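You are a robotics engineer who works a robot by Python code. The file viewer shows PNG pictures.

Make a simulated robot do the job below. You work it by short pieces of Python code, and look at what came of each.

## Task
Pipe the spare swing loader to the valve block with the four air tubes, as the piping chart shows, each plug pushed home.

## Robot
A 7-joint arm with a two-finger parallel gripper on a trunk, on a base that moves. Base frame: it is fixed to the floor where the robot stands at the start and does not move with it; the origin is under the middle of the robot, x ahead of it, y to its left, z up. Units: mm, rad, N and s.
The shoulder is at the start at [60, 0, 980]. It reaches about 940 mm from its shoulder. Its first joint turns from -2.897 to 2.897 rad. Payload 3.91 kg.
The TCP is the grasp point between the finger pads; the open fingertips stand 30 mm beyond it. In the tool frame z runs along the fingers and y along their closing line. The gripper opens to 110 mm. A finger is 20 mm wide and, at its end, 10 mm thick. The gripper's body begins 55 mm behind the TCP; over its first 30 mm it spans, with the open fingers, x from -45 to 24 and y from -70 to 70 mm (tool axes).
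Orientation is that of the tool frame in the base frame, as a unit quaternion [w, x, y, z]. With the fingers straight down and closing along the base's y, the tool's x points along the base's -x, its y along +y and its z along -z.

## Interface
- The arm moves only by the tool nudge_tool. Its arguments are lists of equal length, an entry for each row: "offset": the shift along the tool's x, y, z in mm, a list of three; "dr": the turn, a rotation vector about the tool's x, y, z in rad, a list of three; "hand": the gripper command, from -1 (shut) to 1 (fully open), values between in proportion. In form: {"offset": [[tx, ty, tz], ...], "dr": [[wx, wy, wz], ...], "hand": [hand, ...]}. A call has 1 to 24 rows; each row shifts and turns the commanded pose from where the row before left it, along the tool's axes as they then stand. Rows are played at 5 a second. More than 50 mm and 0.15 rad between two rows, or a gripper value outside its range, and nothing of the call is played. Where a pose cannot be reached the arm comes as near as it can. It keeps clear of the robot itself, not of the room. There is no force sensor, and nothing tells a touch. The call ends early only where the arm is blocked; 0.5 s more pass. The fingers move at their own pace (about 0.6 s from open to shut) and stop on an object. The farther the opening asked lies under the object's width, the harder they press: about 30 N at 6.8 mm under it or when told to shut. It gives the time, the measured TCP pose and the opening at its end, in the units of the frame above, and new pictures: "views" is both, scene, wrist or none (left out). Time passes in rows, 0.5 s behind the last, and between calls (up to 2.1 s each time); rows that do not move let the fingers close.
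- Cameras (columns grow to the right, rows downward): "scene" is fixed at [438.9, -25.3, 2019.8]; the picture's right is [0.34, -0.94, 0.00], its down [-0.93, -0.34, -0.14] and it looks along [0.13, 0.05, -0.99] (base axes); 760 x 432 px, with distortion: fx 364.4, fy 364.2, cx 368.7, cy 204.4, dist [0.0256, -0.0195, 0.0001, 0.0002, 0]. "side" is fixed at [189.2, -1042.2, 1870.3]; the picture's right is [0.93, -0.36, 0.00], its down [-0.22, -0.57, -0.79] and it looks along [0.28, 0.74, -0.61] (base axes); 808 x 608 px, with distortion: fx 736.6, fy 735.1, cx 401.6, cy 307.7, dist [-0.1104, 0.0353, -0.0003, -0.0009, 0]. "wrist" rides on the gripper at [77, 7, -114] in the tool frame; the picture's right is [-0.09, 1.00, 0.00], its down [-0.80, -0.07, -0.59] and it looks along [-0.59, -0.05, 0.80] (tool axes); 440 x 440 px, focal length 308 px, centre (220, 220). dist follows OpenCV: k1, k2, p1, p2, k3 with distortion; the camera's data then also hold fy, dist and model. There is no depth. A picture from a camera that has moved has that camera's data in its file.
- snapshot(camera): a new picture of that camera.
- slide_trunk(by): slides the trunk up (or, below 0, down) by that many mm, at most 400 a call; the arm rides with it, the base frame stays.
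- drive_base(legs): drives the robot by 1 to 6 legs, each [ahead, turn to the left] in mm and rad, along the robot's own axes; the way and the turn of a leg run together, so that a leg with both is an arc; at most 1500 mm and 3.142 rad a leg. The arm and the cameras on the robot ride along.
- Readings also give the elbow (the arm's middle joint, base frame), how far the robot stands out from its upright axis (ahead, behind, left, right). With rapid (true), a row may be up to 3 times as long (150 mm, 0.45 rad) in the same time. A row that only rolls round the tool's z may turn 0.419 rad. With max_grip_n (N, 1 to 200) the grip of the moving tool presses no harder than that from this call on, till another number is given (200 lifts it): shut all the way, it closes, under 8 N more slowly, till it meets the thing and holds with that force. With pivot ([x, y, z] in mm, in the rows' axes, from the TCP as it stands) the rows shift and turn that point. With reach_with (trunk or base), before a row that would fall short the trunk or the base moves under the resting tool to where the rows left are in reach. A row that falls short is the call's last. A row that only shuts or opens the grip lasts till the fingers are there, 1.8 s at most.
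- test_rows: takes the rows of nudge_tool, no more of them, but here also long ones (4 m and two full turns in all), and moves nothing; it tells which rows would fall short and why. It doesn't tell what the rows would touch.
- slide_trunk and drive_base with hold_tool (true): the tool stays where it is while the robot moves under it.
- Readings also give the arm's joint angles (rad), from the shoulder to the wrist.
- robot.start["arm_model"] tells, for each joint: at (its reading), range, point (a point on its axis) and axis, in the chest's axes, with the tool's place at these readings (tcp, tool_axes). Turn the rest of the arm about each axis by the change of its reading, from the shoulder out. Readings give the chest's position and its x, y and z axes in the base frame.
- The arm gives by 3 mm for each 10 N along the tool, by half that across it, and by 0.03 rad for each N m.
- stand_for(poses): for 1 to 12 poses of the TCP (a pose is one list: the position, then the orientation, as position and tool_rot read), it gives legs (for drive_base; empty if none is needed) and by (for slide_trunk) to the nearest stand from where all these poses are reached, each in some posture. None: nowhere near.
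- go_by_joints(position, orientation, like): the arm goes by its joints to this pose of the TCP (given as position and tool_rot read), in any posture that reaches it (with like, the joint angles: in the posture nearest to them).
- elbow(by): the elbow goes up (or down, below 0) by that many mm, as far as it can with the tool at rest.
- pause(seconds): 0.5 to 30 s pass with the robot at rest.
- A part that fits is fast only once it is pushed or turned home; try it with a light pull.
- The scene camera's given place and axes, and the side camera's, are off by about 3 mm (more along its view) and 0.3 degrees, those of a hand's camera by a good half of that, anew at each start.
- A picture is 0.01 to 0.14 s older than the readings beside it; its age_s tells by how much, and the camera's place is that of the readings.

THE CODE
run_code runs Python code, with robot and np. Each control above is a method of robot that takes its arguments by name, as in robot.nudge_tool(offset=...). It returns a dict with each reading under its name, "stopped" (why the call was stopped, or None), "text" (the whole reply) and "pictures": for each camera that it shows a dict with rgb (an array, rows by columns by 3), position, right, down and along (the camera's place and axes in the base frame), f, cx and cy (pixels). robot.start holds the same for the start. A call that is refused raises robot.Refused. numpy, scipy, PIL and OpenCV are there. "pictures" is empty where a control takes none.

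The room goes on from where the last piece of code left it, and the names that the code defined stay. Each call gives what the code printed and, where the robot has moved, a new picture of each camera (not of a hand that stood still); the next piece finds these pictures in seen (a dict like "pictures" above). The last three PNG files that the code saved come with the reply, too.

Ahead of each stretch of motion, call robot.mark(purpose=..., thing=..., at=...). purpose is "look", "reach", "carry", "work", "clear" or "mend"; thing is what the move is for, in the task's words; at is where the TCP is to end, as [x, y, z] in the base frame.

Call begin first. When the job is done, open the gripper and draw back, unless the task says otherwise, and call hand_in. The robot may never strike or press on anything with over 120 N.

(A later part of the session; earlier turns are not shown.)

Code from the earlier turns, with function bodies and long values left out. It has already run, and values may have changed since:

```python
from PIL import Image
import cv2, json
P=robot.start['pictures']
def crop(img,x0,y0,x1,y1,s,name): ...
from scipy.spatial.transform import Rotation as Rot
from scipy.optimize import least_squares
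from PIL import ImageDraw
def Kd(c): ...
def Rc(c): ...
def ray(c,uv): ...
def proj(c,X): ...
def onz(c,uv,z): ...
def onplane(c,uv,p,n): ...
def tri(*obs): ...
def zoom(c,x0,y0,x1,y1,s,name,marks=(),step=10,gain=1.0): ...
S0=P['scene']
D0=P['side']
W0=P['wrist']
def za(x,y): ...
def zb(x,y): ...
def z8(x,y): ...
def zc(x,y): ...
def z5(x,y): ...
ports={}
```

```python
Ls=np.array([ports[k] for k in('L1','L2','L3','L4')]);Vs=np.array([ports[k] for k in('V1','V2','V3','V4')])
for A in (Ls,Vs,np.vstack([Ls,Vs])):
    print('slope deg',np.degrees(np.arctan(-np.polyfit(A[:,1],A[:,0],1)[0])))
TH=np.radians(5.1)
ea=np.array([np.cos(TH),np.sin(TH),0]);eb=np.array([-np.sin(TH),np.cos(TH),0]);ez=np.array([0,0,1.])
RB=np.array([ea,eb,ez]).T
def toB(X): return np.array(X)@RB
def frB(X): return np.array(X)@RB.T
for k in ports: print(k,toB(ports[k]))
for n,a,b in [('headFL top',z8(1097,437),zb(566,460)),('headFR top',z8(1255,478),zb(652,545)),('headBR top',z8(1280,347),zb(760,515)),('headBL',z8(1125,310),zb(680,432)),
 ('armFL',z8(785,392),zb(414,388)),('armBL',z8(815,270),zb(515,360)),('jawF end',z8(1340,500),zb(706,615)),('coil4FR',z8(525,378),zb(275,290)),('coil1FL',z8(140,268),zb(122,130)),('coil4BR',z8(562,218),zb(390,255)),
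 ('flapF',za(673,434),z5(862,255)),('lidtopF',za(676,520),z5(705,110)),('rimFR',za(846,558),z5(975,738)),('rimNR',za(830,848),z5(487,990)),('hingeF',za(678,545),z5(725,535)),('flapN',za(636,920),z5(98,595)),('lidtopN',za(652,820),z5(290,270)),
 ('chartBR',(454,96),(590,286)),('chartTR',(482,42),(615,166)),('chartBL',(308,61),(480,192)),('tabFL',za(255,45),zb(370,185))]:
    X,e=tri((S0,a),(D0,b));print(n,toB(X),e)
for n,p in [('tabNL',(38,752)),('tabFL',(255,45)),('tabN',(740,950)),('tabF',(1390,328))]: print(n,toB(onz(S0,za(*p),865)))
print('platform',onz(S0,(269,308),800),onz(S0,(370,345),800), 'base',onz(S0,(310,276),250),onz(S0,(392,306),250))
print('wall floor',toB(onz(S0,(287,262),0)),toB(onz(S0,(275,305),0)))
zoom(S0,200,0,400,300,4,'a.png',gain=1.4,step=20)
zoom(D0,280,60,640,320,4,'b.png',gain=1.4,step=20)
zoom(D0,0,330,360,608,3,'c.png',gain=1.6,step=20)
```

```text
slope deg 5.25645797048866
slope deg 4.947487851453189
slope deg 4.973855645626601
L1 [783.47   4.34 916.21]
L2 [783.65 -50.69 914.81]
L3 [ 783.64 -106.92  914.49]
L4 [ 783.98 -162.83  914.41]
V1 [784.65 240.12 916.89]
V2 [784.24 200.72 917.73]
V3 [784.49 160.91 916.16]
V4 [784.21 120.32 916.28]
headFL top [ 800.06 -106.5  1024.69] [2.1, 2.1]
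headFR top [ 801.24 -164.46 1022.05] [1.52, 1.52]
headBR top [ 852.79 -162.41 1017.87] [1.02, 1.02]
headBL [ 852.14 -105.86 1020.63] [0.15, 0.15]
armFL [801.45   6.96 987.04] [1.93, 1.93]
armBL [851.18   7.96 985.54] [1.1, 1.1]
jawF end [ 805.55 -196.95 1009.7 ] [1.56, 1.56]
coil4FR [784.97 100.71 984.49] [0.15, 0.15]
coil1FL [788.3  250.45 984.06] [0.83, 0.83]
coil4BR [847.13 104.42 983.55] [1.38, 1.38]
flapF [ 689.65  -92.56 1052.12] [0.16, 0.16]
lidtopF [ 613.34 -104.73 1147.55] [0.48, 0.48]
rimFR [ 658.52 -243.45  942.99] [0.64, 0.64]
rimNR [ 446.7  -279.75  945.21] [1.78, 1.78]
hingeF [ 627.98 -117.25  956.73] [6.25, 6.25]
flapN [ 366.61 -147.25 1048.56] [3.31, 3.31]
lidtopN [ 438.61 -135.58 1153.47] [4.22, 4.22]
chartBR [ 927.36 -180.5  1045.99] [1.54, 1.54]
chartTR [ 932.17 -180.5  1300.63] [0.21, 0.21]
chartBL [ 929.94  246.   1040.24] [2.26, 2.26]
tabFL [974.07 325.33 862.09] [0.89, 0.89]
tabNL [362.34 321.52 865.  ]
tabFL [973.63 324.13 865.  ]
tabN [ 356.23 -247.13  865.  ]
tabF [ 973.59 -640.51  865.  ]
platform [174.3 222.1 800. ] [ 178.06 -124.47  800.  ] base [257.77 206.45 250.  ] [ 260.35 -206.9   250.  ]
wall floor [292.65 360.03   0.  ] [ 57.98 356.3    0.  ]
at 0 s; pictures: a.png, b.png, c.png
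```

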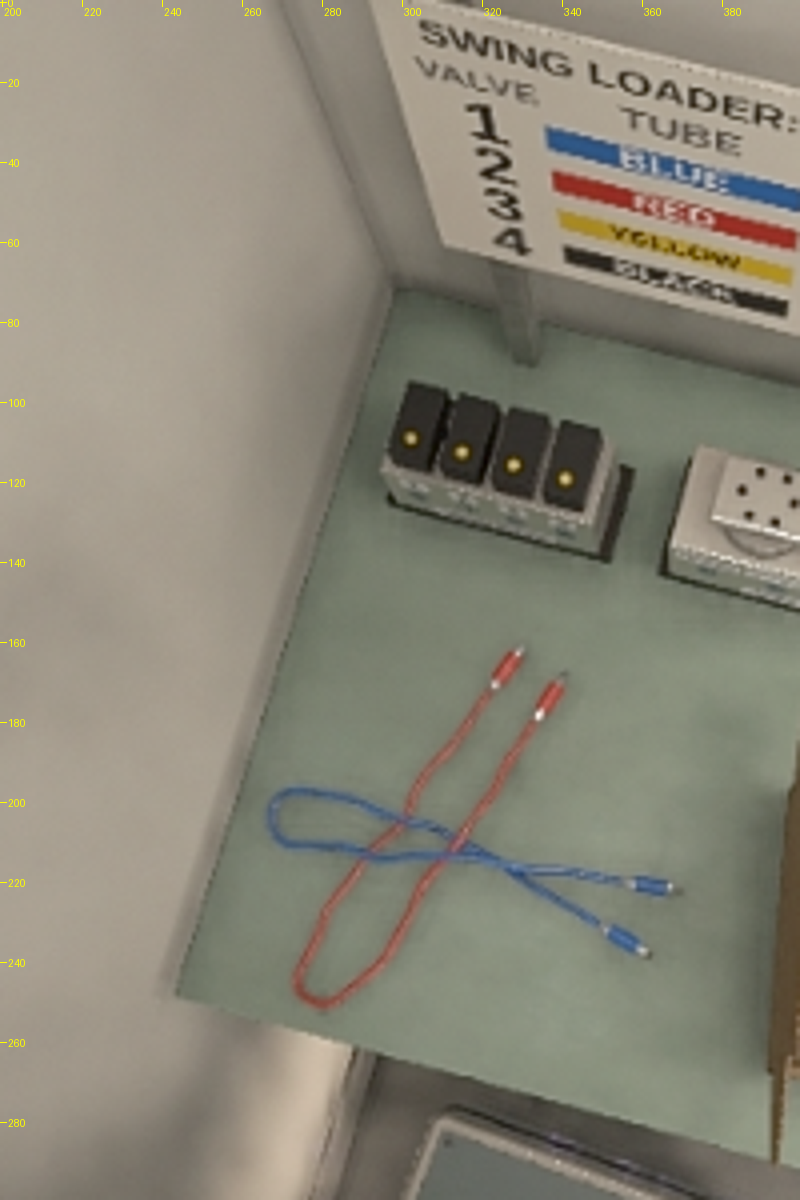

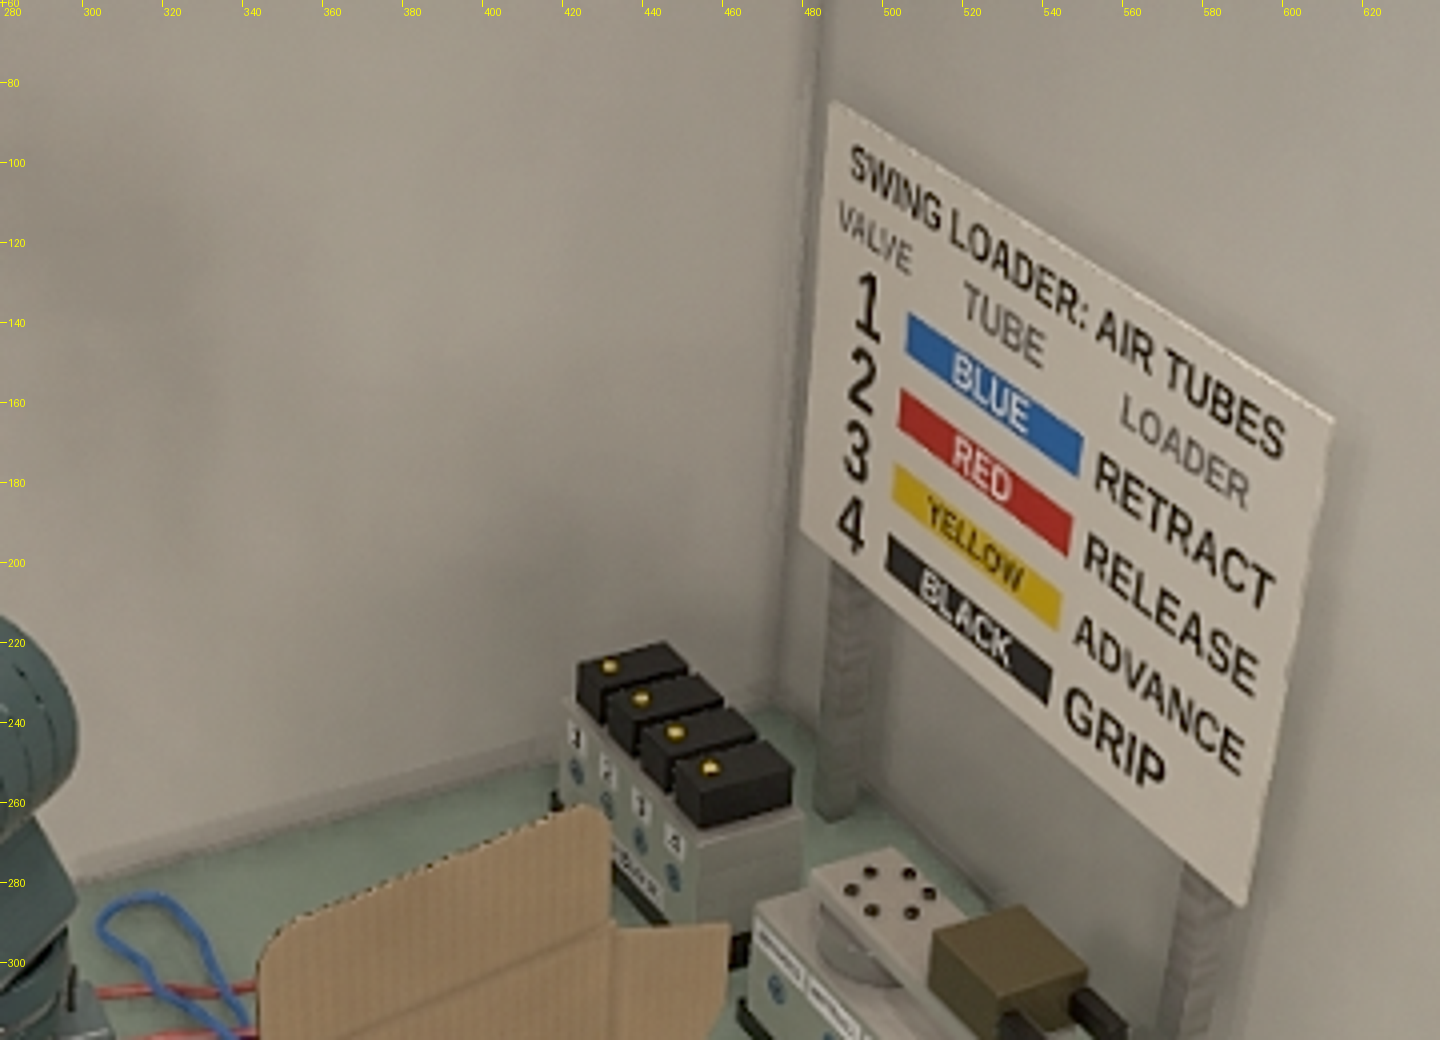

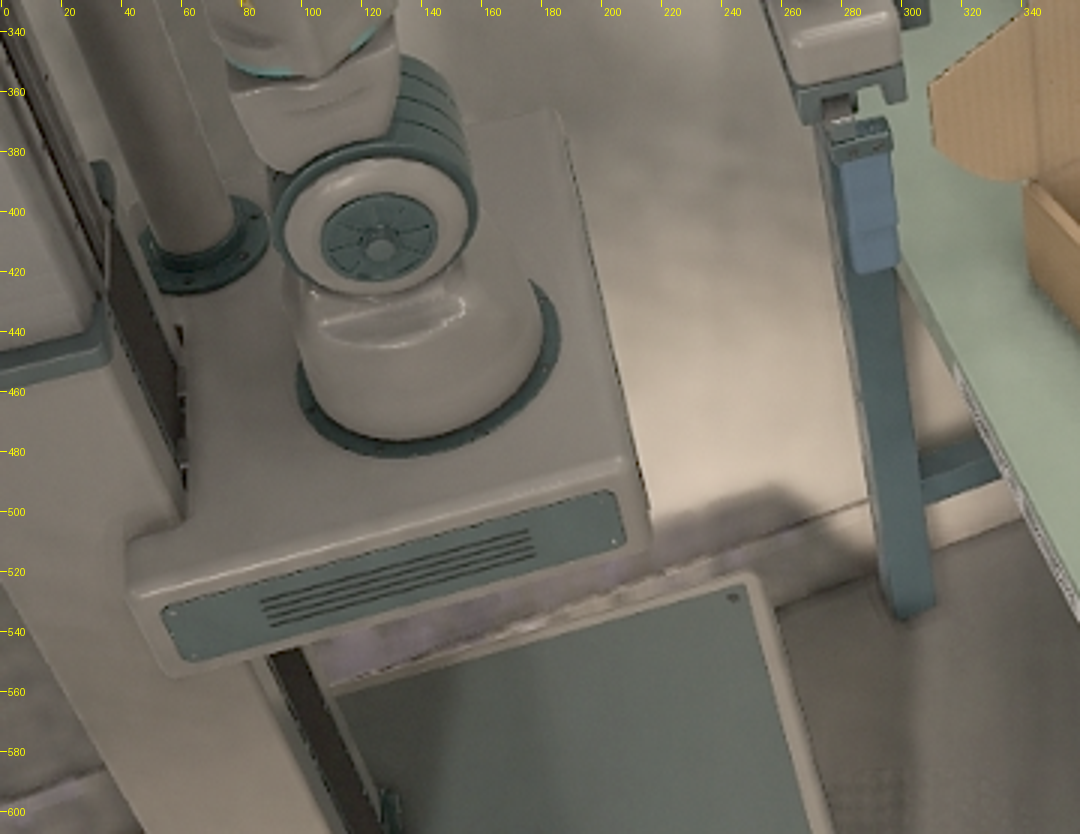

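```python
def q2R(q): return Rot.from_quat([q[1],q[2],q[3],q[0]]).as_matrix()
def R2q(R): q=Rot.from_matrix(R).as_quat(); return [float(q[3]),float(q[0]),float(q[1]),float(q[2])]
def boxe(lo,hi,R=np.eye(3),c=np.zeros(3),n=8):
    pts=[]
    for ax in range(3):
        o=[i for i in range(3) if i!=ax]
        for u in (lo[o[0]],hi[o[0]]):
            for v in (lo[o[1]],hi[o[1]]):
                for t in np.linspace(lo[ax],hi[ax],n):
                    p=np.zeros(3);p[ax]=t;p[o[0]]=u;p[o[1]]=v;pts.append(p)
    return np.array(pts)@R.T+c
Rcam=Rc(W0)@q2R([0,0,1,0])  # rows: right,down,along in tool
pcam=q2R([0,0,1,0]).T@(W0['position']-np.array(robot.start['position']))
print(Rcam,pcam)
def circ(r,z,n=40): t=np.linspace(0,2*np.pi,n);return np.c_[r*np.cos(t),r*np.sin(t),z+0*t]
def handpts(w):
    return np.vstack([boxe([-10,w/2,-55],[10,w/2+10,30],n=20),boxe([-10,-w/2-10,-55],[10,-w/2,30],n=20),boxe([-24,-62,-108],[24,62,-55],n=25),boxe([-45,-22,-105],[-24,22,-60],n=15),
       circ(38,-112),circ(38,-135),boxe([-15,-15,-28],[15,15,2],Rcam.T,pcam,n=10)])
Rt=q2R(robot.start['tool_rot']);pt=np.array(robot.start['position'])
def dots(c,X,x0,y0,x1,y1,s,name,gain=1.3):
    zoom(c,x0,y0,x1,y1,s,name,gain=gain,step=20);im=Image.open(name);d=ImageDraw.Draw(im)
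    for m in np.atleast_2d(proj(c,X)):
        a=(m[0]-x0+.5)*s;b=(m[1]-y0+.5)*s;d.ellipse([a-1,b-1,a+1,b+1],fill=(255,0,255))
    im.save(name)
ax6=np.array([0.7295,0.684,0]);wc=pt+[0,0,205]
H=handpts(110)@Rt.T+pt
t=np.linspace(0,2*np.pi,50)[:,None]
cy=np.vstack([wc+s*ax6+45*(np.cos(t)*np.cross(ax6,ez)+np.sin(t)*ez) for s in(-42,42)])
dots(D0,np.vstack([H,cy]),170,190,350,440,5,'a.png')
dots(S0,np.vstack([H,cy]),400,320,540,432,9,'b.png')
dots(W0,H[:480],0,0,440,440,3,'c.png')
```

```text
[[-0.09  1.    0.  ]
 [-0.8  -0.07 -0.6 ]
 [-0.59 -0.05  0.8 ]] [  76.6    7.2 -114.6]
at 0 s; pictures: a.png, b.png, c.png
```

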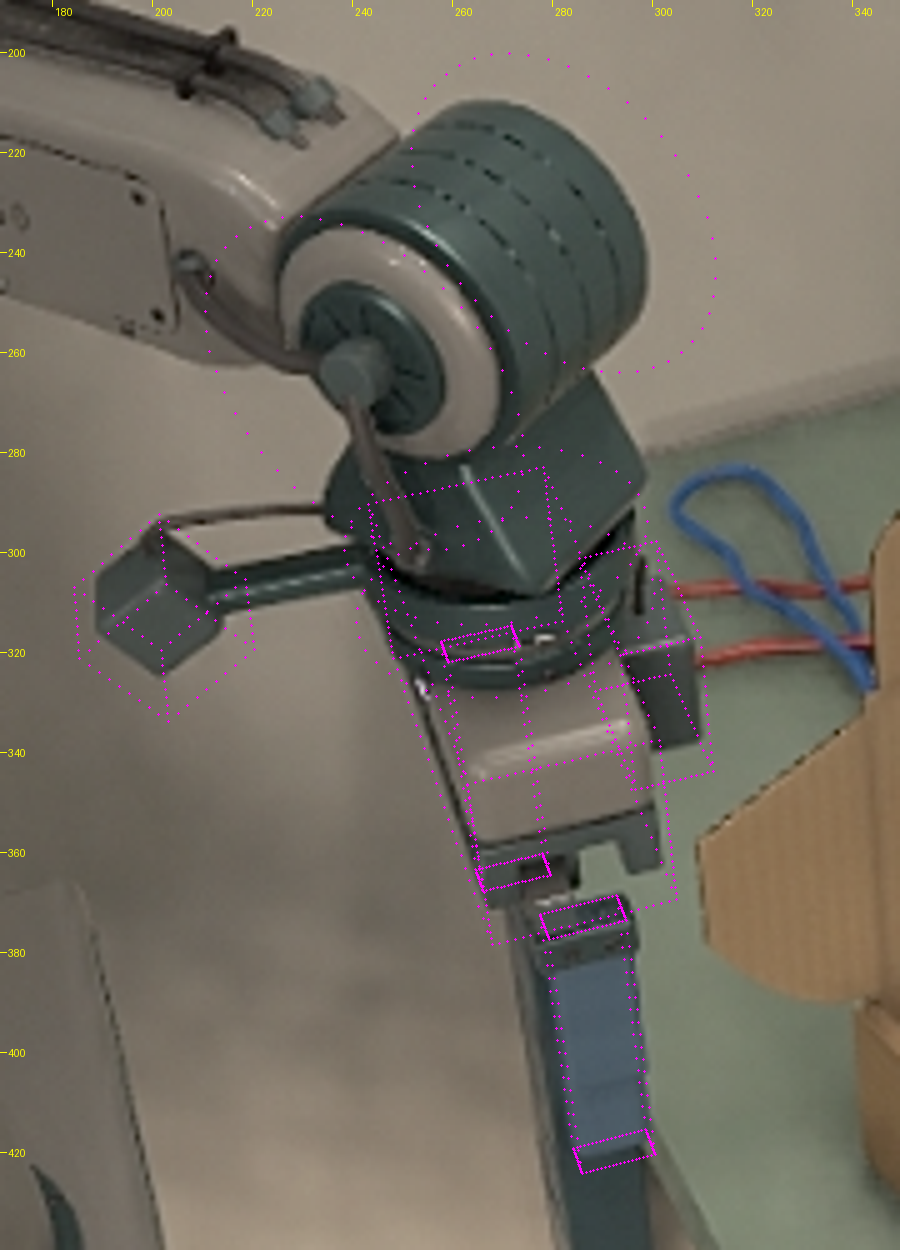

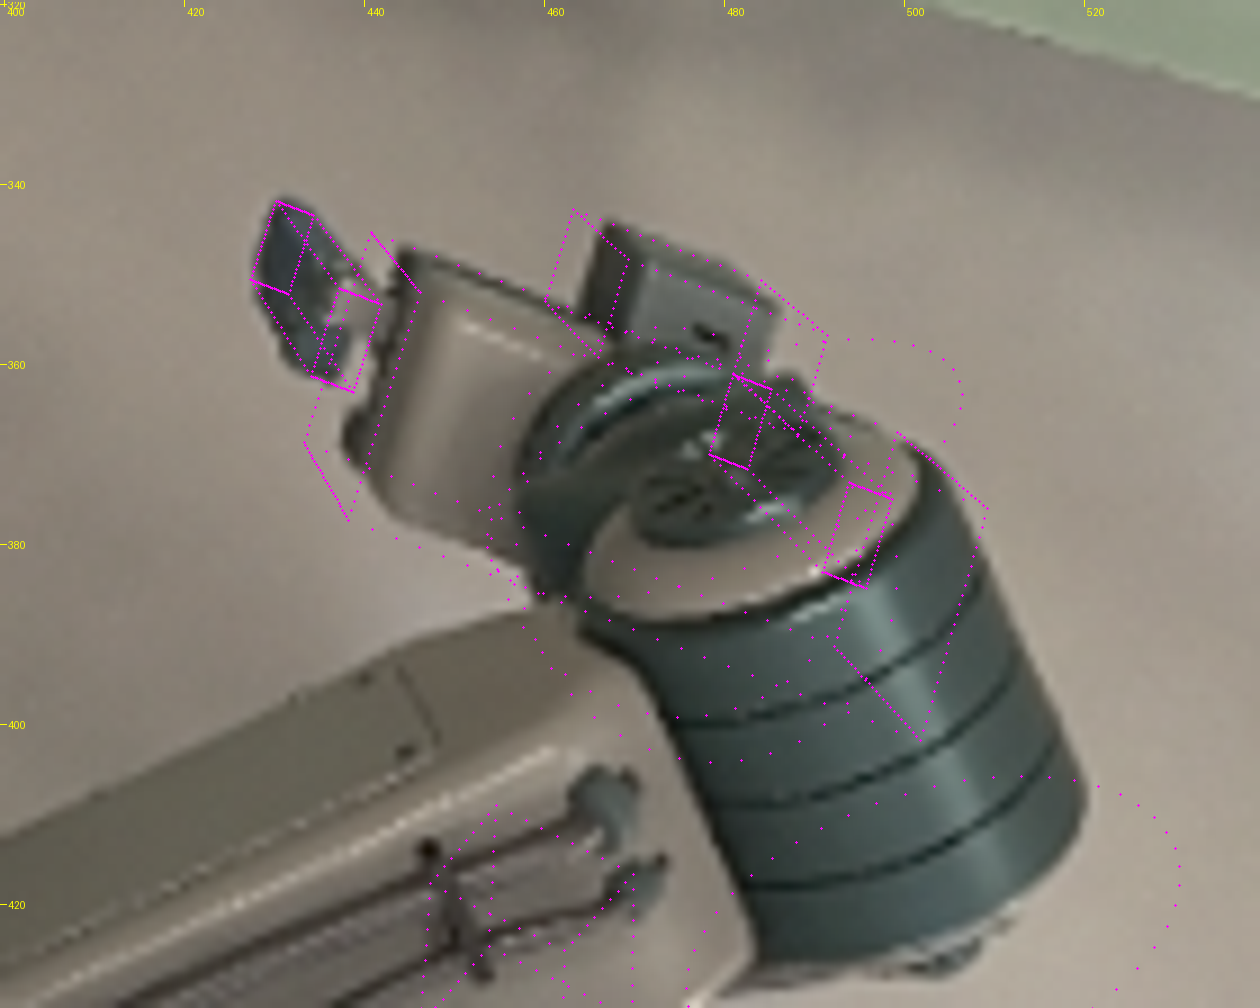

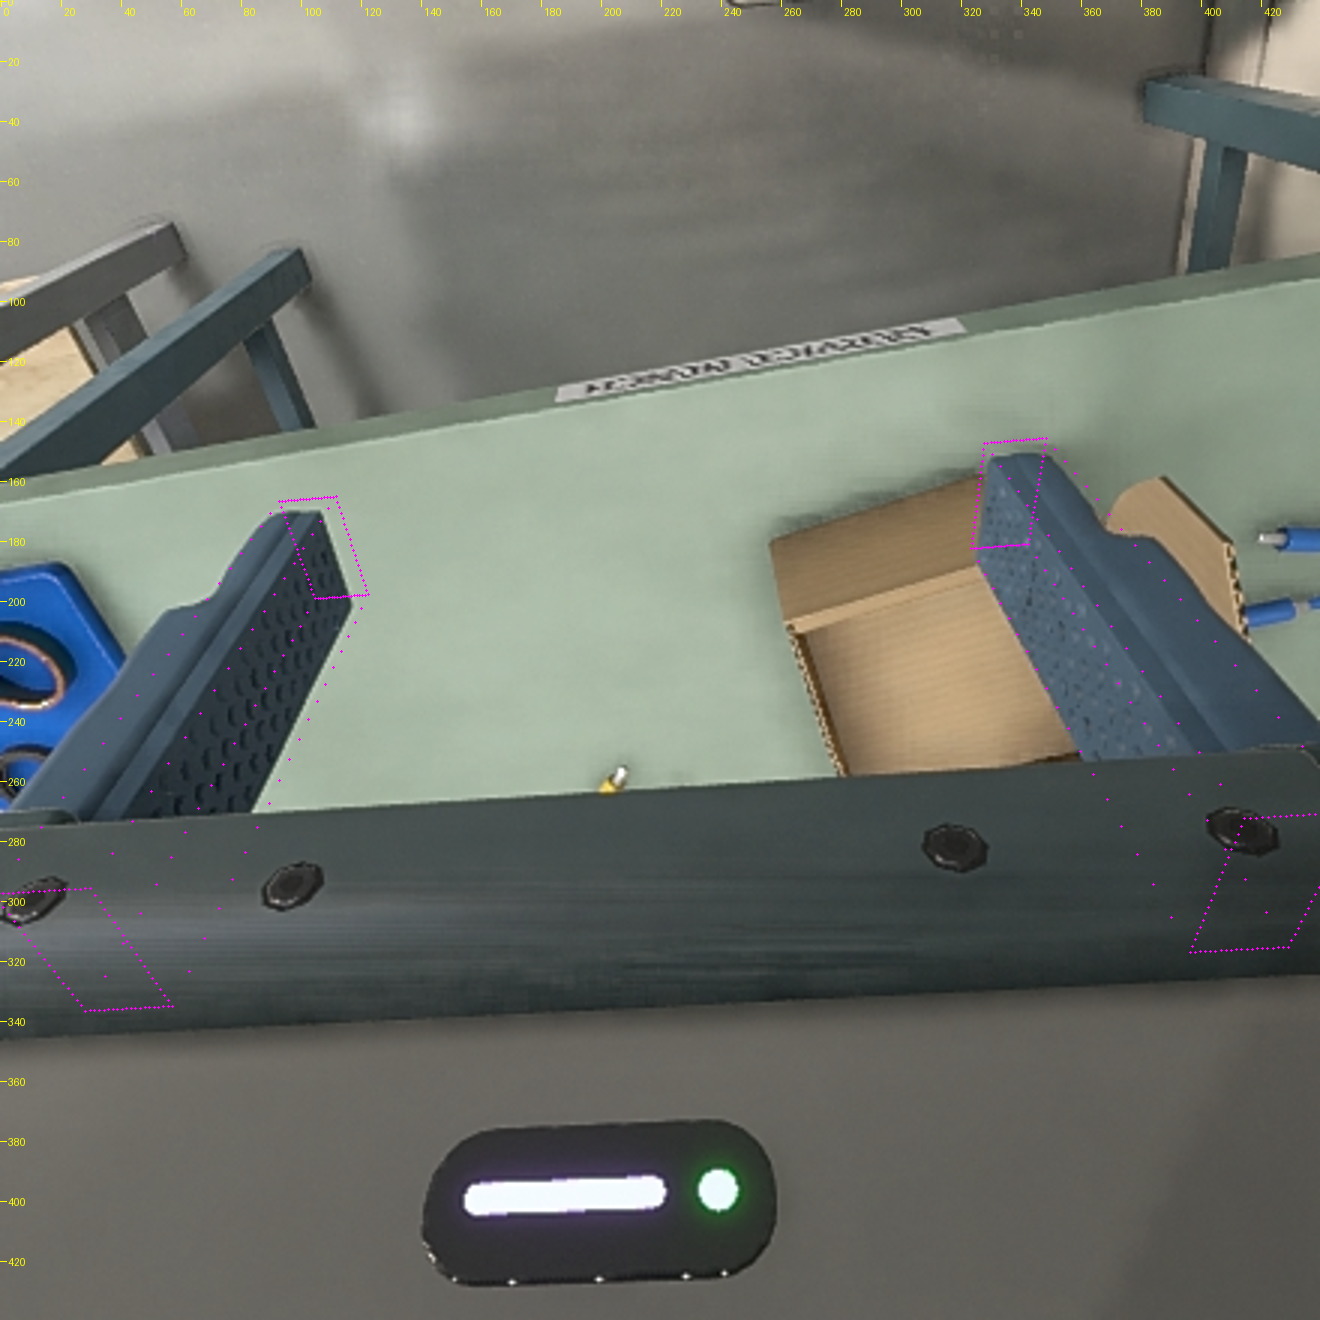

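```python
ZT=865.
def Rz(t): return Rot.from_rotvec([0,0,t]).as_matrix()
def Rx(t): return Rot.from_rotvec([t,0,0]).as_matrix()
def Ry(t): return Rot.from_rotvec([0,t,0]).as_matrix()
OB={}
def addbox(n,lo,hi,R=np.eye(3),o=np.zeros(3)): OB[n]=(np.array(lo,float),np.array(hi,float),R,np.array(o,float))
addbox('loader',[784,-196,ZT],[866,37,951]);addbox('lplate',[781,-204,ZT],[874,45,877])
addbox('swing',[800,-165,951],[853,9,988]);addbox('head',[800,-166,980],[853,-105,1023]);addbox('jaws',[800,-199,990],[853,-160,1012])
addbox('valve',[784,96,ZT],[855,266,956]);addbox('coils',[785,100,950],[850,258,988]);addbox('vplate',[781,88,ZT],[862,274,877])
addbox('chart',[925,-182,1040],[935,248,1302]);addbox('wallL',[-500,345,0],[1100,400,2500]);addbox('wallB',[980,-1500,0],[1100,400,2500])
cang=np.arctan2(-92.56+147.25,689.65-366.61);Rk=Rz(cang);ok=np.array([366.6,-147.3,0])
addbox('flaps',[-3,-8,950],[331,5,1054],Rk,ok);addbox('lid',[68,-8,940],[256,6,1155],Rk,ok);addbox('carton',[52,-146,ZT],[275,-5,948],Rk,ok)
def sdf(Pb,n):
    lo,hi,R,o=OB[n];Q=(Pb-o)@R;d=np.maximum(lo-Q,Q-hi)
    return np.linalg.norm(np.maximum(d,0),axis=1)+np.minimum(d.max(1),0)
def boxs(lo,hi,R=np.eye(3),c=np.zeros(3),h=6):
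    g=[np.linspace(lo[i],hi[i],max(2,int((hi[i]-lo[i])/h)+1)) for i in range(3)]
    G=np.stack(np.meshgrid(*g,indexing='ij'),-1).reshape(-1,3)
    m=((G==np.array(lo))|(G==np.array(hi))).any(1);return G[m]@R.T+c
HB=np.vstack([boxs([-24,-57,-110],[24,57,-55]),boxs([-45,-20,-110],[-24,20,-62])]+[circ(38,z) for z in(-112,-120,-128)]+[circ(46,z) for z in(-136,-145,-155,-165)]+
  [boxs([-13,-13,-26],[13,13,2],Rcam.T,pcam),np.linspace([38,4,-125],[85,8,-130],10),np.linspace([40,4,-142],[92,8,-145],10)])
def fing(w): return np.vstack([boxs([-10,s*w/2 if s>0 else -w/2-10,5],[10,w/2+10 if s>0 else -w/2,30]) for s in(1,-1)]+[boxs([-11,w/2 if s>0 else -w/2-15,-55],[11,w/2+15 if s>0 else -w/2,5]) for s in(1,-1)])
def Rhand(yaw,pitch,roll=0.):
    # bench-frame hand rotation; plug points along yaw; hand leans back by pitch; roll>0 leans the hand to the plug's right
    return Rz(yaw)@Rx(roll)@Ry(-pitch)@np.diag([-1.,1,-1])
ZP=25.
def clear(pb,Rb,w=14,fingers=False):
    Pb=(np.vstack([HB,fing(w)]) if fingers else HB)@Rb.T+pb
    wc=(pb+Rb@[0,0,-205])[None]
    r={n:min(sdf(Pb,n).min(),sdf(wc,n)[0]-55) for n in OB}
    k=min(r,key=r.get);return round(r[k],1),k
d=np.radians
print(Rhand(0,d(20),d(20)))
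for nm in ('L4','L3','L2','L1','V1'):
    pb=toB(ports[nm]);print(nm)
    for pit in (0,10,15,20,25):
        row=[]
        for rol in (-30,-15,0,15,25,35,45,55):
            R=Rhand(0,d(pit),d(rol))
            c=min(clear(pb-[s,0,0]-R@[0,0,ZP],R) for s in(15,25,38))
            row.append('%d:%5.0f %-6s'%(rol,c[0],c[1][:6]))
        print('  p',pit,' | '.join(row))
```

```text
[[-0.94  0.    0.34]
 [ 0.12  0.94  0.32]
 [-0.32  0.34 -0.88]]
L4
  p 0 -30:  -14 head   | -15:  -14 head   | 0:  -14 head   | 15:  -10 jaws   | 25:  -10 jaws   | 35:   -3 jaws   | 45:    7 jaws   | 55:    7 jaws  
  p 10 -30:   -6 flaps  | -15:   -6 flaps  | 0:    2 head   | 15:    2 jaws   | 25:    2 jaws   | 35:    2 jaws   | 45:   16 jaws   | 55:   21 jaws  
  p 15 -30:   -6 flaps  | -15:   -6 flaps  | 0:    5 flaps  | 15:   10 jaws   | 25:   10 jaws   | 35:   10 jaws   | 45:   20 jaws   | 55:   22 carton
  p 20 -30:   -7 lid    | -15:   -8 lid    | 0:    3 flaps  | 15:   18 jaws   | 25:   18 jaws   | 35:   19 jaws   | 45:   26 jaws   | 55:   16 carton
  p 25 -30:   -7 lid    | -15:  -26 lid    | 0:    1 flaps  | 15:   23 flaps  | 25:   25 carton | 35:   21 carton | 45:   17 carton | 55:    9 carton
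L3
  p 0 -30:   -8 swing  | -15:    1 head   | 0:  -14 head   | 15:  -14 head   | 25:  -14 head   | 35:  -14 head   | 45:  -10 head   | 55:   -8 loader
  p 10 -30:    2 swing  | -15:   -3 flaps  | 0:   -6 flaps  | 15:    2 head   | 25:    2 head   | 35:    2 head   | 45:    2 head   | 55:   -0 loader
  p 15 -30:   -4 flaps  | -15:   -6 flaps  | 0:   -6 flaps  | 15:   -5 flaps  | 25:   -0 flaps  | 35:    7 flaps  | 45:   10 head   | 55:    2 loader
  p 20 -30:   -6 flaps  | -15:   -6 flaps  | 0:   -8 lid    | 15:   -6 flaps  | 25:   -6 flaps  | 35:    2 flaps  | 45:   14 flaps  | 55:    4 loader
  p 25 -30:   -6 flaps  | -15:   -6 flaps  | 0:  -26 lid    | 15:   -7 lid    | 25:   -6 flaps  | 35:   -4 flaps  | 45:   10 carton | 55:    7 carton
L2
  p 0 -30:   -4 swing  | -15:    6 swing  | 0:    7 head   | 15:   -4 flaps  | 25:  -11 head   | 35:  -14 head   | 45:  -14 swing  | 55:  -14 swing 
  p 10 -30:    2 swing  | -15:   12 swing  | 0:    5 flaps  | 15:   -6 flaps  | 25:   -6 flaps  | 35:   -6 flaps  | 45:    2 swing  | 55:   -0 loader
  p 15 -30:   11 swing  | -15:    6 flaps  | 0:   -5 flaps  | 15:   -6 flaps  | 25:   -7 lid    | 35:   -7 lid    | 45:   -4 flaps  | 55:    0 flaps 
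  p 20 -30:   19 swing  | -15:    2 flaps  | 0:   -6 flaps  | 15:   -8 lid    | 25:   -7 lid    | 35:   -7 lid    | 45:   -7 lid    | 55:   -6 flaps 
  p 25 -30:   18 flaps  | -15:   -2 flaps  | 0:   -6 flaps  | 15:  -26 lid    | 25:  -16 lid    | 35:   -7 lid    | 45:   -7 lid    | 55:   -6 flaps 
L1
  p 0 -30:   -6 coils  | -15:   12 swing  | 0:   11 swing  | 15:    7 swing  | 25:   -1 swing  | 35:  -12 swing  | 45:  -14 swing  | 55:  -14 head  
  p 10 -30:    7 valve  | -15:   19 coils  | 0:   22 swing  | 15:    7 flaps  | 25:   -5 flaps  | 35:   -6 flaps  | 45:   -6 flaps  | 55:   -6 flaps 
  p 15 -30:   14 valve  | -15:   23 coils  | 0:   26 swing  | 15:    4 flaps  | 25:   -6 flaps  | 35:   -6 flaps  | 45:   -6 flaps  | 55:   -6 flaps 
  p 20 -30:   21 valve  | -15:   29 coils  | 0:   32 swing  | 15:    4 flaps  | 25:   -6 flaps  | 35:  -13 flaps  | 45:   -9 flaps  | 55:   -6 flaps 
  p 25 -30:   28 valve  | -15:   34 coils  | 0:   34 flaps  | 15:    3 lid    | 25:  -21 lid    | 35:  -27 lid    | 45:  -19 flaps  | 55:   -6 flaps 
V1
  p 0 -30:  -65 wallL  | -15:  -10 wallL  | 0:    9 coils  | 15:   -9 coils  | 25:   -9 coils  | 35:  -11 coils  | 45:  -19 coils  | 55:  -18 coils 
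  p 10 -30:  -63 wallL  | -15:   -9 wallL  | 0:   13 coils  | 15:    6 coils  | 25:    3 coils  | 35:   -7 coils  | 45:  -14 coils  | 55:  -14 coils 
  p 15 -30:  -61 wallL  | -15:   -8 wallL  | 0:   18 coils  | 15:   13 coils  | 25:    6 coils  | 35:   -4 coils  | 45:   -6 coils  | 55:   -6 coils 
  p 20 -30:  -58 wallL  | -15:   -6 wallL  | 0:   24 coils  | 15:   18 coils  | 25:    9 coils  | 35:    3 coils  | 45:    3 coils  | 55:    2 valve 
  p 25 -30:  -54 wallL  | -15:   -4 wallL  | 0:   29 coils  | 15:   22 coils  | 25:   15 coils  | 35:   11 coils  | 45:   11 coils  | 55:   10 valve
at 0 s; pictures: none, as the robot has not moved
```

```python
AM=robot.start['arm_model'];q0=np.array(AM['at']);QR=np.array(AM['range']);AP=np.array(AM['point']);AX=np.array(AM['axis']);AX/=np.linalg.norm(AX,axis=1)[:,None]
def fk(q,chest):
    R=np.eye(3);t=np.zeros(3);pts=[]
    for i in range(7):
        pts.append(R@AP[i]+t)
        Ri=Rot.from_rotvec(AX[i]*(q[i]-q0[i])).as_matrix()
        t=R@(AP[i]-Ri@AP[i])+t;R=R@Ri
    return R@np.array(AM['tcp'])+t+chest,R@np.array(AM['tool_axes']).T,np.array(pts)+chest
def ik(p,R,chest,qs,q3=None):
    def f(q):
        a,B,_=fk(q,chest)
        return np.r_[a-p,200*Rot.from_matrix(B@R.T).as_rotvec(),(0.5*(q-qs) if q3 is None else [100*(q[2]-q3)])]
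    s=least_squares(f,qs);return s.x,np.linalg.norm(s.fun[:6])
def armclear(q,chest):
    _,_,pts=fk(q,chest);pb=toB(pts)
    U=np.linspace(pb[1],pb[3],20);F=np.vstack([np.linspace(pb[3],pb[4],8),np.linspace(pb[4],pb[5],12)])
    r={n:min(sdf(U,n).min()-70,sdf(F,n).min()-55) for n in OB};k=min(r,key=r.get);return round(r[k]),k
def plug_from(c,tip,tail,z=872):
    a=toB(onz(c,tip,z));b=toB(onz(c,tail,z));return (a+b)/2,np.arctan2(*(a-b)[1::-1]),np.linalg.norm(a-b)
def zl(x,y): return (255+x/10-.5,150+y/10-.5)
def zr(x,y): return (435+x/10-.5,135+y/10-.5)
def z6(x,y): return (480+x/6-.5,370+y/6-.5)
PL={'red1':plug_from(S0,zl(742,137),zl(695,203)),'red2':plug_from(S0,zl(847,208),zl(803,277)),'blue1':plug_from(S0,zl(1120,720),zl(1033,710)),'blue2':plug_from(S0,zl(1046,870),zl(972,828)),
'blk1':plug_from(D0,z6(325,110),z6(396,150)),'blk2':plug_from(D0,z6(257,178),z6(329,216)),'yel1':plug_from(D0,z6(118,581),z6(206,592)),'yel2':plug_from(D0,z6(106,687),z6(197,698))}
for k,v in PL.items(): print(k,v[0],round(np.degrees(v[1]),1),round(v[2],1))
print(plug_from(S0,zr(420,885),zr(485,835)),plug_from(S0,zr(112,284),zr(198,273)))
print('yel tip..', [toB(onz(D0,z6(*p),872)) for p in [(68,576),(118,581),(206,592),(232,596)]])
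print('leg',toB(onz(D0,(302,533),0)))
ch=np.array([140,0,1155.])
def show(n,pb,R,j7=None):
    for q3 in(-0.8,-0.4,0,0.4):
        p=frB(pb-R@[0,0,ZP]);az=np.arctan2(p[1],p[0]-200);yw=np.arctan2(-(RB@R)[1,0],-(RB@R)[0,0])
        q,e=ik(p,RB@R,ch,np.array([-az,0.7,q3,1.5,0,1,az-yw]),q3)
        print(n,q,round(e,1),toB(fk(q,ch)[2][3]),armclear(q,ch),clear(pb-R@[0,0,ZP],R))
for k in ('blk1','blk2','yel1','blue2'): show(k,PL[k][0],Rhand(PL[k][1],d(20)))
for k,r in (('L3',45),('L4',30),('L2',-30),('V1',0)): show(k,toB(ports[k])-[25,0,0],Rhand(0,d(20),d(r)))
```

```text
red1 [678.44 141.83 872.  ] -19.3 26.4
red2 [664.21 102.2  872.  ] -16.6 26.6
blue1 [537.38 -15.63 872.  ] -81.7 27.7
blue2 [491.08  -6.07 872.  ] -104.6 26.8
blk1 [ 791.82 -238.82  872.  ] 111.4 27.9
blk2 [ 754.76 -255.01  872.  ] 114.3 27.2
yel1 [ 630.72 -373.67  872.  ] 144.2 25.7
yel2 [ 607.1  -405.73  872.  ] 144.7 25.9
(array([ 634.22, -373.79,  872.  ]), np.float64(2.4743505557268834), np.float64(26.40247833496959)) (array([ 794.04, -240.64,  872.  ]), np.float64(1.959470614822434), np.float64(28.056911784853117))
yel tip.. [array([ 608.17, -358.03,  872.  ]), array([ 620.3 , -366.17,  872.  ]), array([ 641.14, -381.18,  872.  ]), array([ 647.13, -385.85,  872.  ])]
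leg [406.74 271.43   0.  ]
blk1 [ 0.05  1.36 -0.8   0.9   1.01  1.48 -2.78] 0.0 [ 569.21  -96.23 1207.55] (-17, 'lid') (np.float64(26.5), 'jaws')
blk1 [ 0.19  1.27 -0.4   0.9   0.63  1.35 -2.65] 0.0 [ 553.98 -134.53 1234.53] (-8, 'lid') (np.float64(26.5), 'jaws')
blk1 [ 0.35  1.24  0.    0.9   0.25  1.27 -2.49] 0.0 [ 534.94 -176.78 1243.46] (-9, 'lid') (np.float64(26.5), 'jaws')
blk1 [ 0.52  1.27  0.4   0.9  -0.15  1.27 -2.31] 0.0 [ 514.33 -218.27 1234.49] (-11, 'lid') (np.float64(26.5), 'jaws')
blk2 [ 0.04  1.31 -0.8   1.07  0.98  1.43 -2.93] 0.0 [ 566.64  -90.94 1228.92] (3, 'lid') (np.float64(40.2), 'loader')
blk2 [ 0.2   1.2  -0.4   1.07  0.61  1.28 -2.78] 0.0 [ 546.   -137.23 1261.27] (8, 'lid') (np.float64(40.2), 'loader')
blk2 [ 0.39  1.16  0.    1.07  0.23  1.2  -2.59] 0.0 [ 521.08 -186.93 1271.69] (10, 'lid') (np.float64(40.2), 'loader')
blk2 [ 0.59  1.2   0.4   1.07 -0.17  1.2  -2.38] 0.0 [ 494.3  -235.64 1261.23] (13, 'lid') (np.float64(40.2), 'loader')
yel1 [ 0.18  1.25 -0.8   1.22  0.73  1.33 -3.62] 0.0 [ 547.47 -143.06 1249.03] (-1, 'lid') (np.float64(85.0), 'carton')
yel1 [ 0.37  1.13 -0.4   1.22  0.35  1.21 -3.42] 0.0 [ 513.28 -191.32 1285.68] (20, 'lid') (np.float64(85.0), 'carton')
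yel1 [ 0.59  1.09 -0.    1.22 -0.02  1.18 -3.19] 0.0 [ 474.42 -241.13 1297.16] (40, 'lid') (np.float64(85.0), 'carton')
yel1 [ 0.81  1.13  0.4   1.22 -0.4   1.22 -2.96] 0.0 [ 433.7  -289.4  1285.63] (59, 'lid') (np.float64(85.0), 'carton')
blue2 [-1.09  0.87 -0.8   2.42  0.88  0.39  1.3 ] 0.0 [ 389.27  225.78 1379.52] (49, 'wallL') (np.float64(92.8), 'lid')
blue2 [-0.73  0.7  -0.4   2.42 -0.16  0.26  2.29] 0.0 [ 425.1   132.36 1423.87] (129, 'lid') (np.float64(92.8), 'lid')
blue2 [-0.36  0.65 -0.    2.42 -0.88  0.39  2.97] 0.0 [ 449.81   52.69 1434.45] (129, 'lid') (np.float64(92.8), 'lid')
blue2 [ 0.    0.7   0.4   2.42 -1.19  0.61  3.24] 0.0 [ 470.29  -28.17 1423.82] (106, 'lid') (np.float64(92.8), 'lid')
L3 [-0.17  1.14 -0.8   1.67  1.66  1.5  -1.33] 0.0 [ 556.58  -16.25 1289.6 ] (-12, 'lid') (np.float64(20.1), 'flaps')
L3 [ 0.09  0.98 -0.4   1.67  1.41  1.2  -1.31] 0.0 [ 526.81  -92.42 1336.52] (31, 'lid') (np.float64(20.1), 'flaps')
L3 [ 0.38  0.94  0.    1.67  1.15  0.96 -1.23] 0.0 [ 492.54 -165.37 1349.97] (62, 'lid') (np.float64(20.1), 'flaps')
L3 [ 0.66  0.98  0.4   1.67  0.81  0.74 -1.04] 0.0 [ 454.36 -236.37 1336.53] (66, 'lid') (np.float64(20.1), 'flaps')
L4 [-0.15  1.07 -0.8   1.67  1.53  1.26 -1.37] 0.0 [ 545.81  -25.46 1315.14] (16, 'lid') (np.float64(28.5), 'jaws')
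L4 [ 0.11  0.92 -0.4   1.67  1.27  0.99 -1.31] 0.0 [ 513.02  -96.8  1357.78] (53, 'lid') (np.float64(28.5), 'jaws')
L4 [ 0.4   0.87  0.    1.67  0.98  0.77 -1.18] 0.0 [ 478.62 -164.76 1369.88] (76, 'lid') (np.float64(28.5), 'jaws')
L4 [ 0.68  0.92  0.4   1.67  0.56  0.6  -0.9 ] 0.0 [ 442.11 -231.61 1357.78] (80, 'lid') (np.float64(28.5), 'jaws')
L2 [-0.84  0.99 -0.8   1.89  3.4  -0.22 -3.17] 0.0 [ 459.54  189.22 1342.68] (86, 'wallL') (np.float64(26.4), 'flaps')
L2 [-0.55  0.83 -0.4   1.89 -0.95  0.34  1.02] 0.0 [ 477.38  105.49 1385.81] (98, 'flaps') (np.float64(26.4), 'flaps')
L2 [-0.24  0.78 -0.    1.89 -1.32  0.56  1.25] 0.0 [ 490.81   27.75 1397.38] (98, 'flaps') (np.float64(26.4), 'flaps')
L2 [ 0.07  0.83  0.4   1.89 -1.53  0.81  1.31] 0.0 [ 501.75  -50.38 1385.78] (75, 'lid') (np.float64(26.4), 'flaps')
V1 [-1.12  1.   -0.8   1.67  1.    0.54 -0.23] 0.0 [ 394.93  254.57 1337.66] (20, 'wallL') (np.float64(29.0), 'coils')
V1 [-0.86  0.86 -0.4   1.67  0.34  0.37  0.25] 0.0 [ 431.99  188.64 1376.48] (50, 'wallL') (np.float64(29.0), 'coils')
V1 [-0.58  0.82  0.    1.67 -0.45  0.38  0.89] 0.0 [ 466.46  125.18 1387.36] (50, 'wallL') (np.float64(29.0), 'coils')
V1 [-0.3   0.86  0.4   1.67 -1.    0.54  1.28] 0.0 [ 500.13   61.33 1376.43] (50, 'wallL') (np.float64(29.0), 'coils')
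at 0 s; pictures: none, as the robot has not moved
```

```python
def zs4(x,y): return (200+x/4-.5,250+y/4-.5)
def zd3(x,y): return (x/3-.5,330+y/3-.5)
for n,a,b in [('platFL',zs4(282,243),zd3(553,112)),('platFR',zs4(680,400),zd3(622,462)),('baseFL',zs4(440,118),zd3(748,575))]:
    print(n,*tri((S0,a),(D0,b)))
print('plat bottom',onplane(D0,zd3(648,545),[0,-125,0],[0,1,0]),onplane(D0,zd3(622,462),[0,-125,0],[0,1,0]),onplane(D0,zd3(128,545),[0,-125,0],[0,1,0]))
print('wall skirting',toB(onz(D0,zd3(935,548),0)),toB(onz(D0,zd3(780,606),0)),toB(onz(D0,zd3(1020,518),0)),toB(onz(D0,zd3(20,830),0)))
q=np.array(robot.start['joint angles']);_,_,pts=fk(q,np.array([0,0,980.]))
seg=np.vstack([np.linspace(pts[1],pts[3],30),np.linspace(pts[3],pts[4],10),np.linspace(pts[4],pts[5],30)])
u=(pts[5]-pts[4]);u/=np.linalg.norm(u);v=np.cross(u,ez);v/=np.linalg.norm(v);w=np.cross(v,u)
t=np.linspace(0,2*np.pi,50)[:,None]
rings=np.vstack([pts[4]+u*s+45*(np.cos(t)*v+np.sin(t)*w) for s in (0,80,160)]+[pts[1]+(pts[3]-pts[1])*s+55*(np.cos(t)*[1,0,0]+np.sin(t)*[0,1,0]) for s in(.4,.7)])
dots(D0,np.vstack([seg,rings]),0,130,330,480,4,'a.png')
def best(pb,R,ch,hd=0):
    out=[]
    for q3 in(-0.4,0,0.4):
        p=frB(pb-R@[0,0,ZP]);az=np.arctan2(p[1]-ch[1],p[0]-ch[0]-60);yw=np.arctan2(-(RB@R)[1,0],-(RB@R)[0,0])
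        q,e=ik(p,RB@R,ch,np.array([-az,0.7,q3,1.5,0,1,az-yw]),q3)
        out.append('%4d%s(%.2f)'%(armclear(q,ch)[0],'' if e<1 else '!',q[6]))
    return ' '.join(out)
for xy in [(150,0),(150,-60),(150,-120),(140,-180)]:
    ch=np.array([*xy,1160.]);print(xy)
    for k in ('blk1','blk2','yel1'): print('  ',k,best(PL[k][0],Rhand(PL[k][1],d(20)),ch))
    for k,r in (('L3',45),('L2',-30),('V1',0)): print('  ',k,best(toB(ports[k])-[25,0,0],Rhand(0,d(20),d(r)),ch))
print(robot.test_rows(offset=[[-300,0,0],[-200,0,200]],dr=[[0,0,0]]*2,hand=[1,1]))
```

```text
platFL [169.88 213.39 818.86] [3.15, 3.15]
platFR [ 165.94 -125.11  821.98] [3.66, 3.66]
baseFL [238.32 204.16 256.62] [6.43, 6.43]
plat bottom [ 164.8  -125.    741.39] [ 162.45 -125.    823.41] [-113.31 -125.    862.84]
wall skirting [458.99 332.03   0.  ] [292.09 331.4    0.  ] [552.64 329.91   0.  ] [-440.58  385.99    0.  ]
(150, 0)
   blk1    2(-2.68)   -1(-2.51)   -3(-2.31)
   blk2   14(-2.80)   16(-2.61)   18(-2.38)
   yel1   23(-3.43)   42(-3.19)   59(-2.96)
   L3   34(-1.35)   63(-1.27)   66(-1.08)
   L2   98(-2.05)   98(1.31)   76(1.35)
   V1   50(0.25)   50(0.94)   50(1.33)
(150, -60)
   blk1    1(-2.65)   12(-2.46)   21(-2.24)
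   blk2   15(-2.77)   28(-2.55)   41(-2.31)
   yel1   37(-3.39)   62(-3.13)   83(-2.87)
   L3   42(-1.35)   64(-1.30)   67(-1.14)
   L2   98(1.00)   94(1.27)   69(1.35)
   V1   50(0.43)   50(0.96)   50(1.31)
(150, -120)
   blk1   11(-2.60)   32(-2.40)   51(-2.16)
   blk2   26(-2.72)   48(-2.50)   67(-2.23)
   yel1   56(-3.35)   85(-3.06)  108(-2.78)
   L3   48(-1.35)   67(-1.33)   67(-1.20)
   L2   98(0.93)   86(1.22)   61(1.33)
   V1   50(0.57)   50(0.98)   50(1.27)
(140, -180)
   blk1   30(-2.52)   60(-2.32)   81(-2.08)
   blk2   45(-2.65)   75(-2.42)   94(-2.15)
   yel1   83(-3.28)  116(-2.99)  137(-2.69)
   L3   53(-1.30)   67(-1.31)   67(1.92)
   L2   94(0.86)   77(1.14)   50(1.28)
   V1   50(0.66)   50(0.96)   49(1.19)
{'stopped': None, 'text': 'would fall short: row 2 (row 2: joint 6 at its end (1 is at the shoulder); short by 248.0 mm and 0.0 rad; no clear posture reaches the last pose from here; it does with the base 200.0 mm ahead and 0.0 to the left; with reach_with the robot looks for a place from which the rows are in reach)', 'would fall short': 'row 2 (row 2: joint 6 at its end (1 is at the shoulder); short by 248.0 mm and 0.0 rad; no clear posture reaches the last pose from here; it does with the base 200.0 mm ahead and 0.0 to the left; with reach_with the robot looks for a place from which the rows are in reach)', 'pictures': {}}
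at 0 s; pictures: scene, wrist, side, a.png
```

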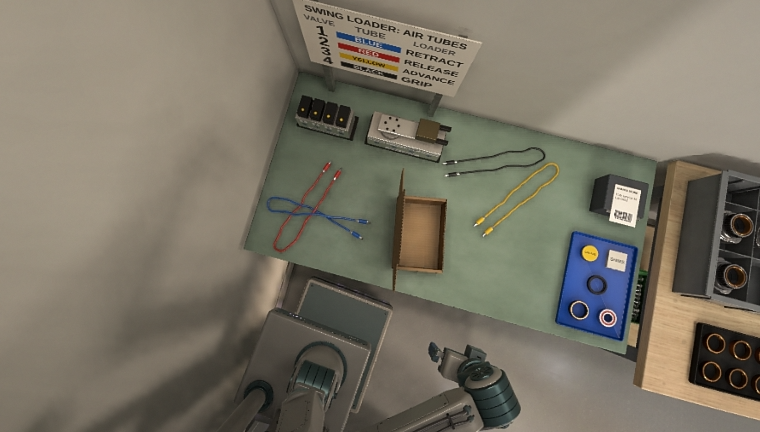

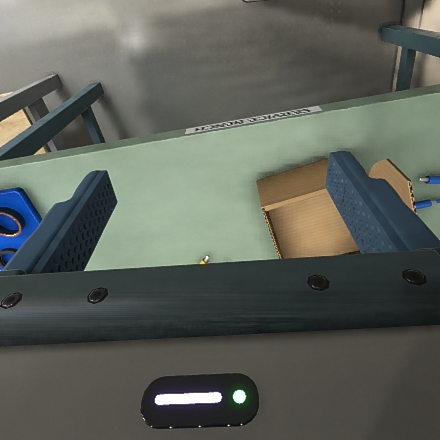

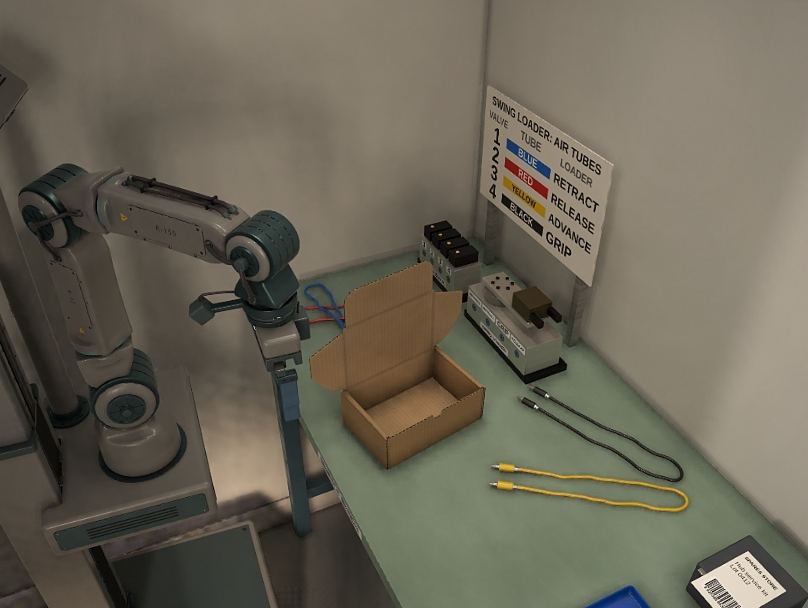

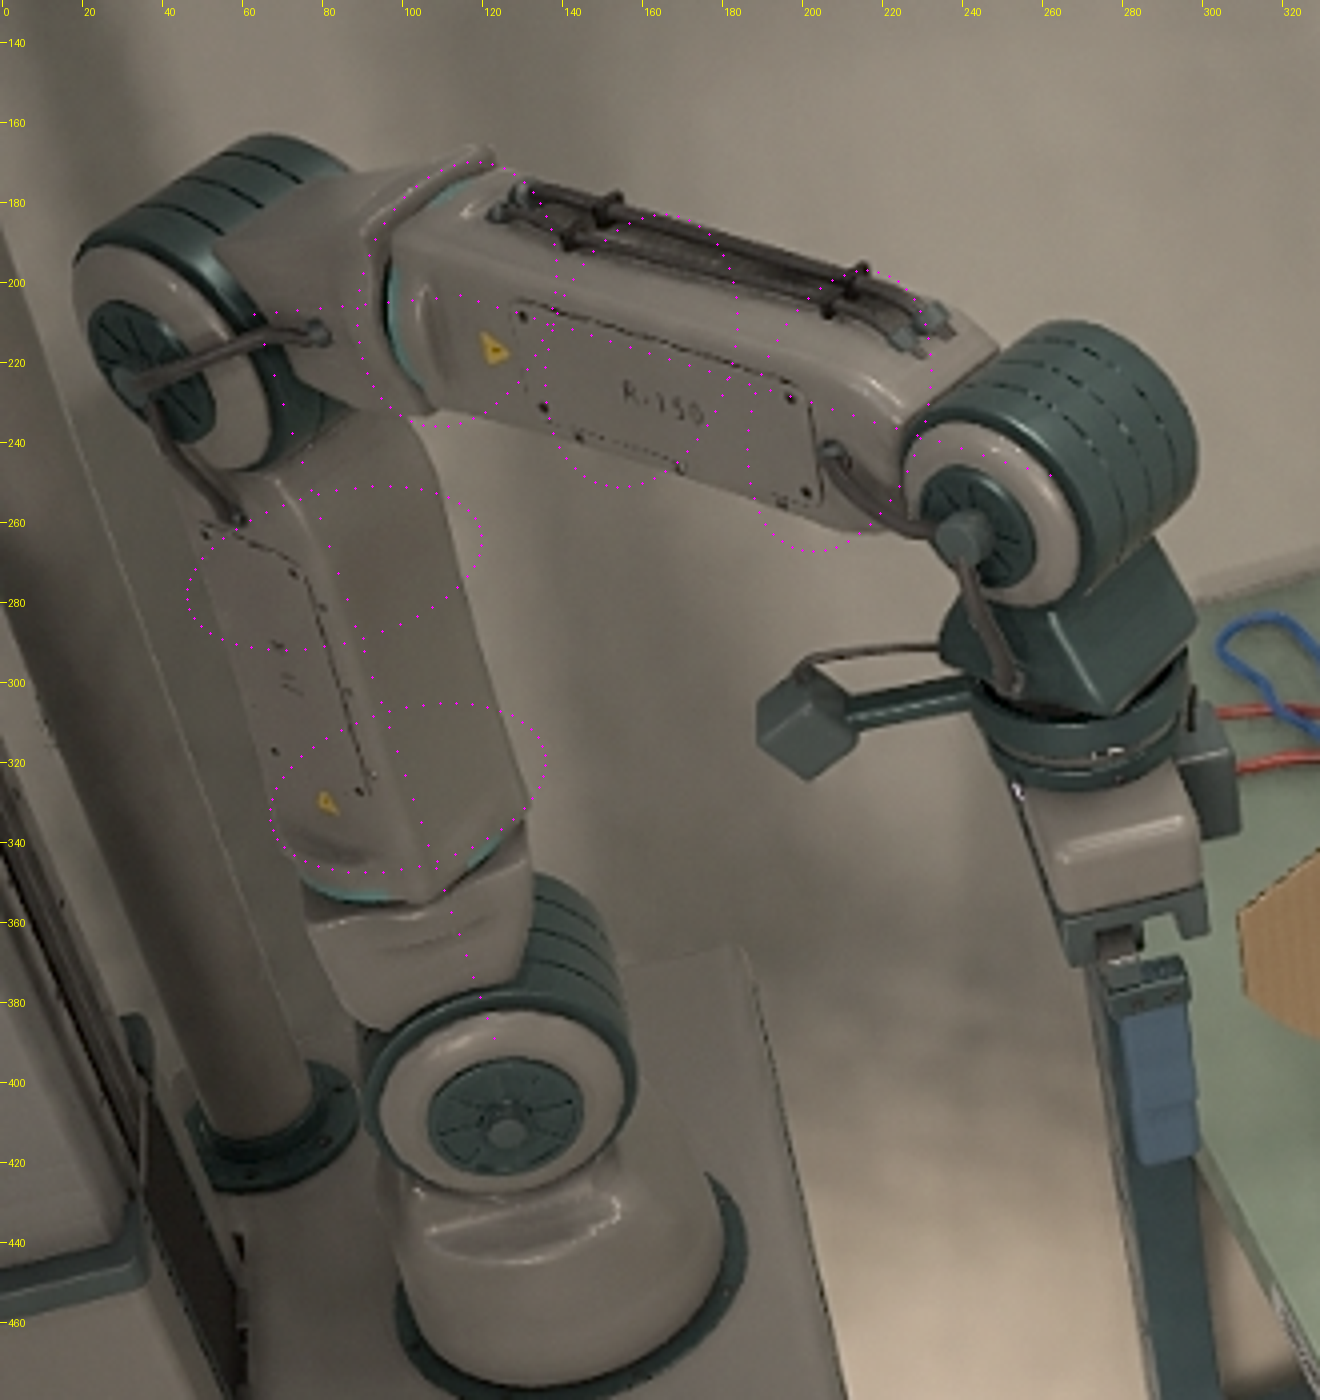

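```python
def simdrive(legs,x=0,y=0,h=0):
    out=[]
    for L,T in legs:
        for i in range(40):
            h+=T/80;x+=L/40*np.cos(h);y+=L/40*np.sin(h);h+=T/80;out.append((x,y,h))
    return np.array(out)
plat=boxs([-125,-128,920],[172,218,1008],h=15);base=boxs([-250,-207,0],[250,207,257],h=20)
for legs in ([[50,-1.35],[65,0],[130,1.35]],[[60,-1.4],[55,0],[122,1.4]],[[55,-1.45],[50,0],[140,1.45]]):
    tr=simdrive(legs);mb=0;mf=1e9;ml=1e9
    for x,y,h in tr:
        B=toB(base@Rz(h).T+[x,y,0]);Pp=toB(plat@Rz(h).T+[x,y,0])
        mb=max(mb,B[:,1].max());mf=min(mf,sdf(Pp,'flaps').min());ml=min(ml,np.linalg.norm(B[:,:2]-[410,275],axis=1).min()-25)
    print(legs,tr[-1],'skirting gap',331-mb,'flap gap',mf,'leg gap',ml)
print(proj(D0,[[-176,-445,1350],[0,-520,1350],[-176,-445,0]]),proj(S0,[[-176,-445,0],[-250,-500,0],[0,-520,1350]]))
```

```text
[[50, -1.35], [65, 0], [130, 1.35]] [ 144.34 -167.56   -0.  ] skirting gap 18.528564204776956 flap gap 22.336875648789544 leg gap 143.41702162795315
[[60, -1.4], [55, 0], [122, 1.4]] [ 137.46 -162.11   -0.  ] skirting gap 20.237679271371007 flap gap 23.141032177553832 leg gap 143.26295794607026
[[55, -1.45], [50, 0], [140, 1.45]] [ 139.54 -167.92   -0.  ] skirting gap 18.84994102114996 flap gap 27.419782210834164 leg gap 143.38566071147665
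[[-181.24  468.6 ]
 [   5.38  479.97]
 [ 143.32  877.35]] [[404.37 397.64]
 [409.78 416.09]
 [564.71 621.13]]
at 0 s; pictures: none, as the robot has not moved
```

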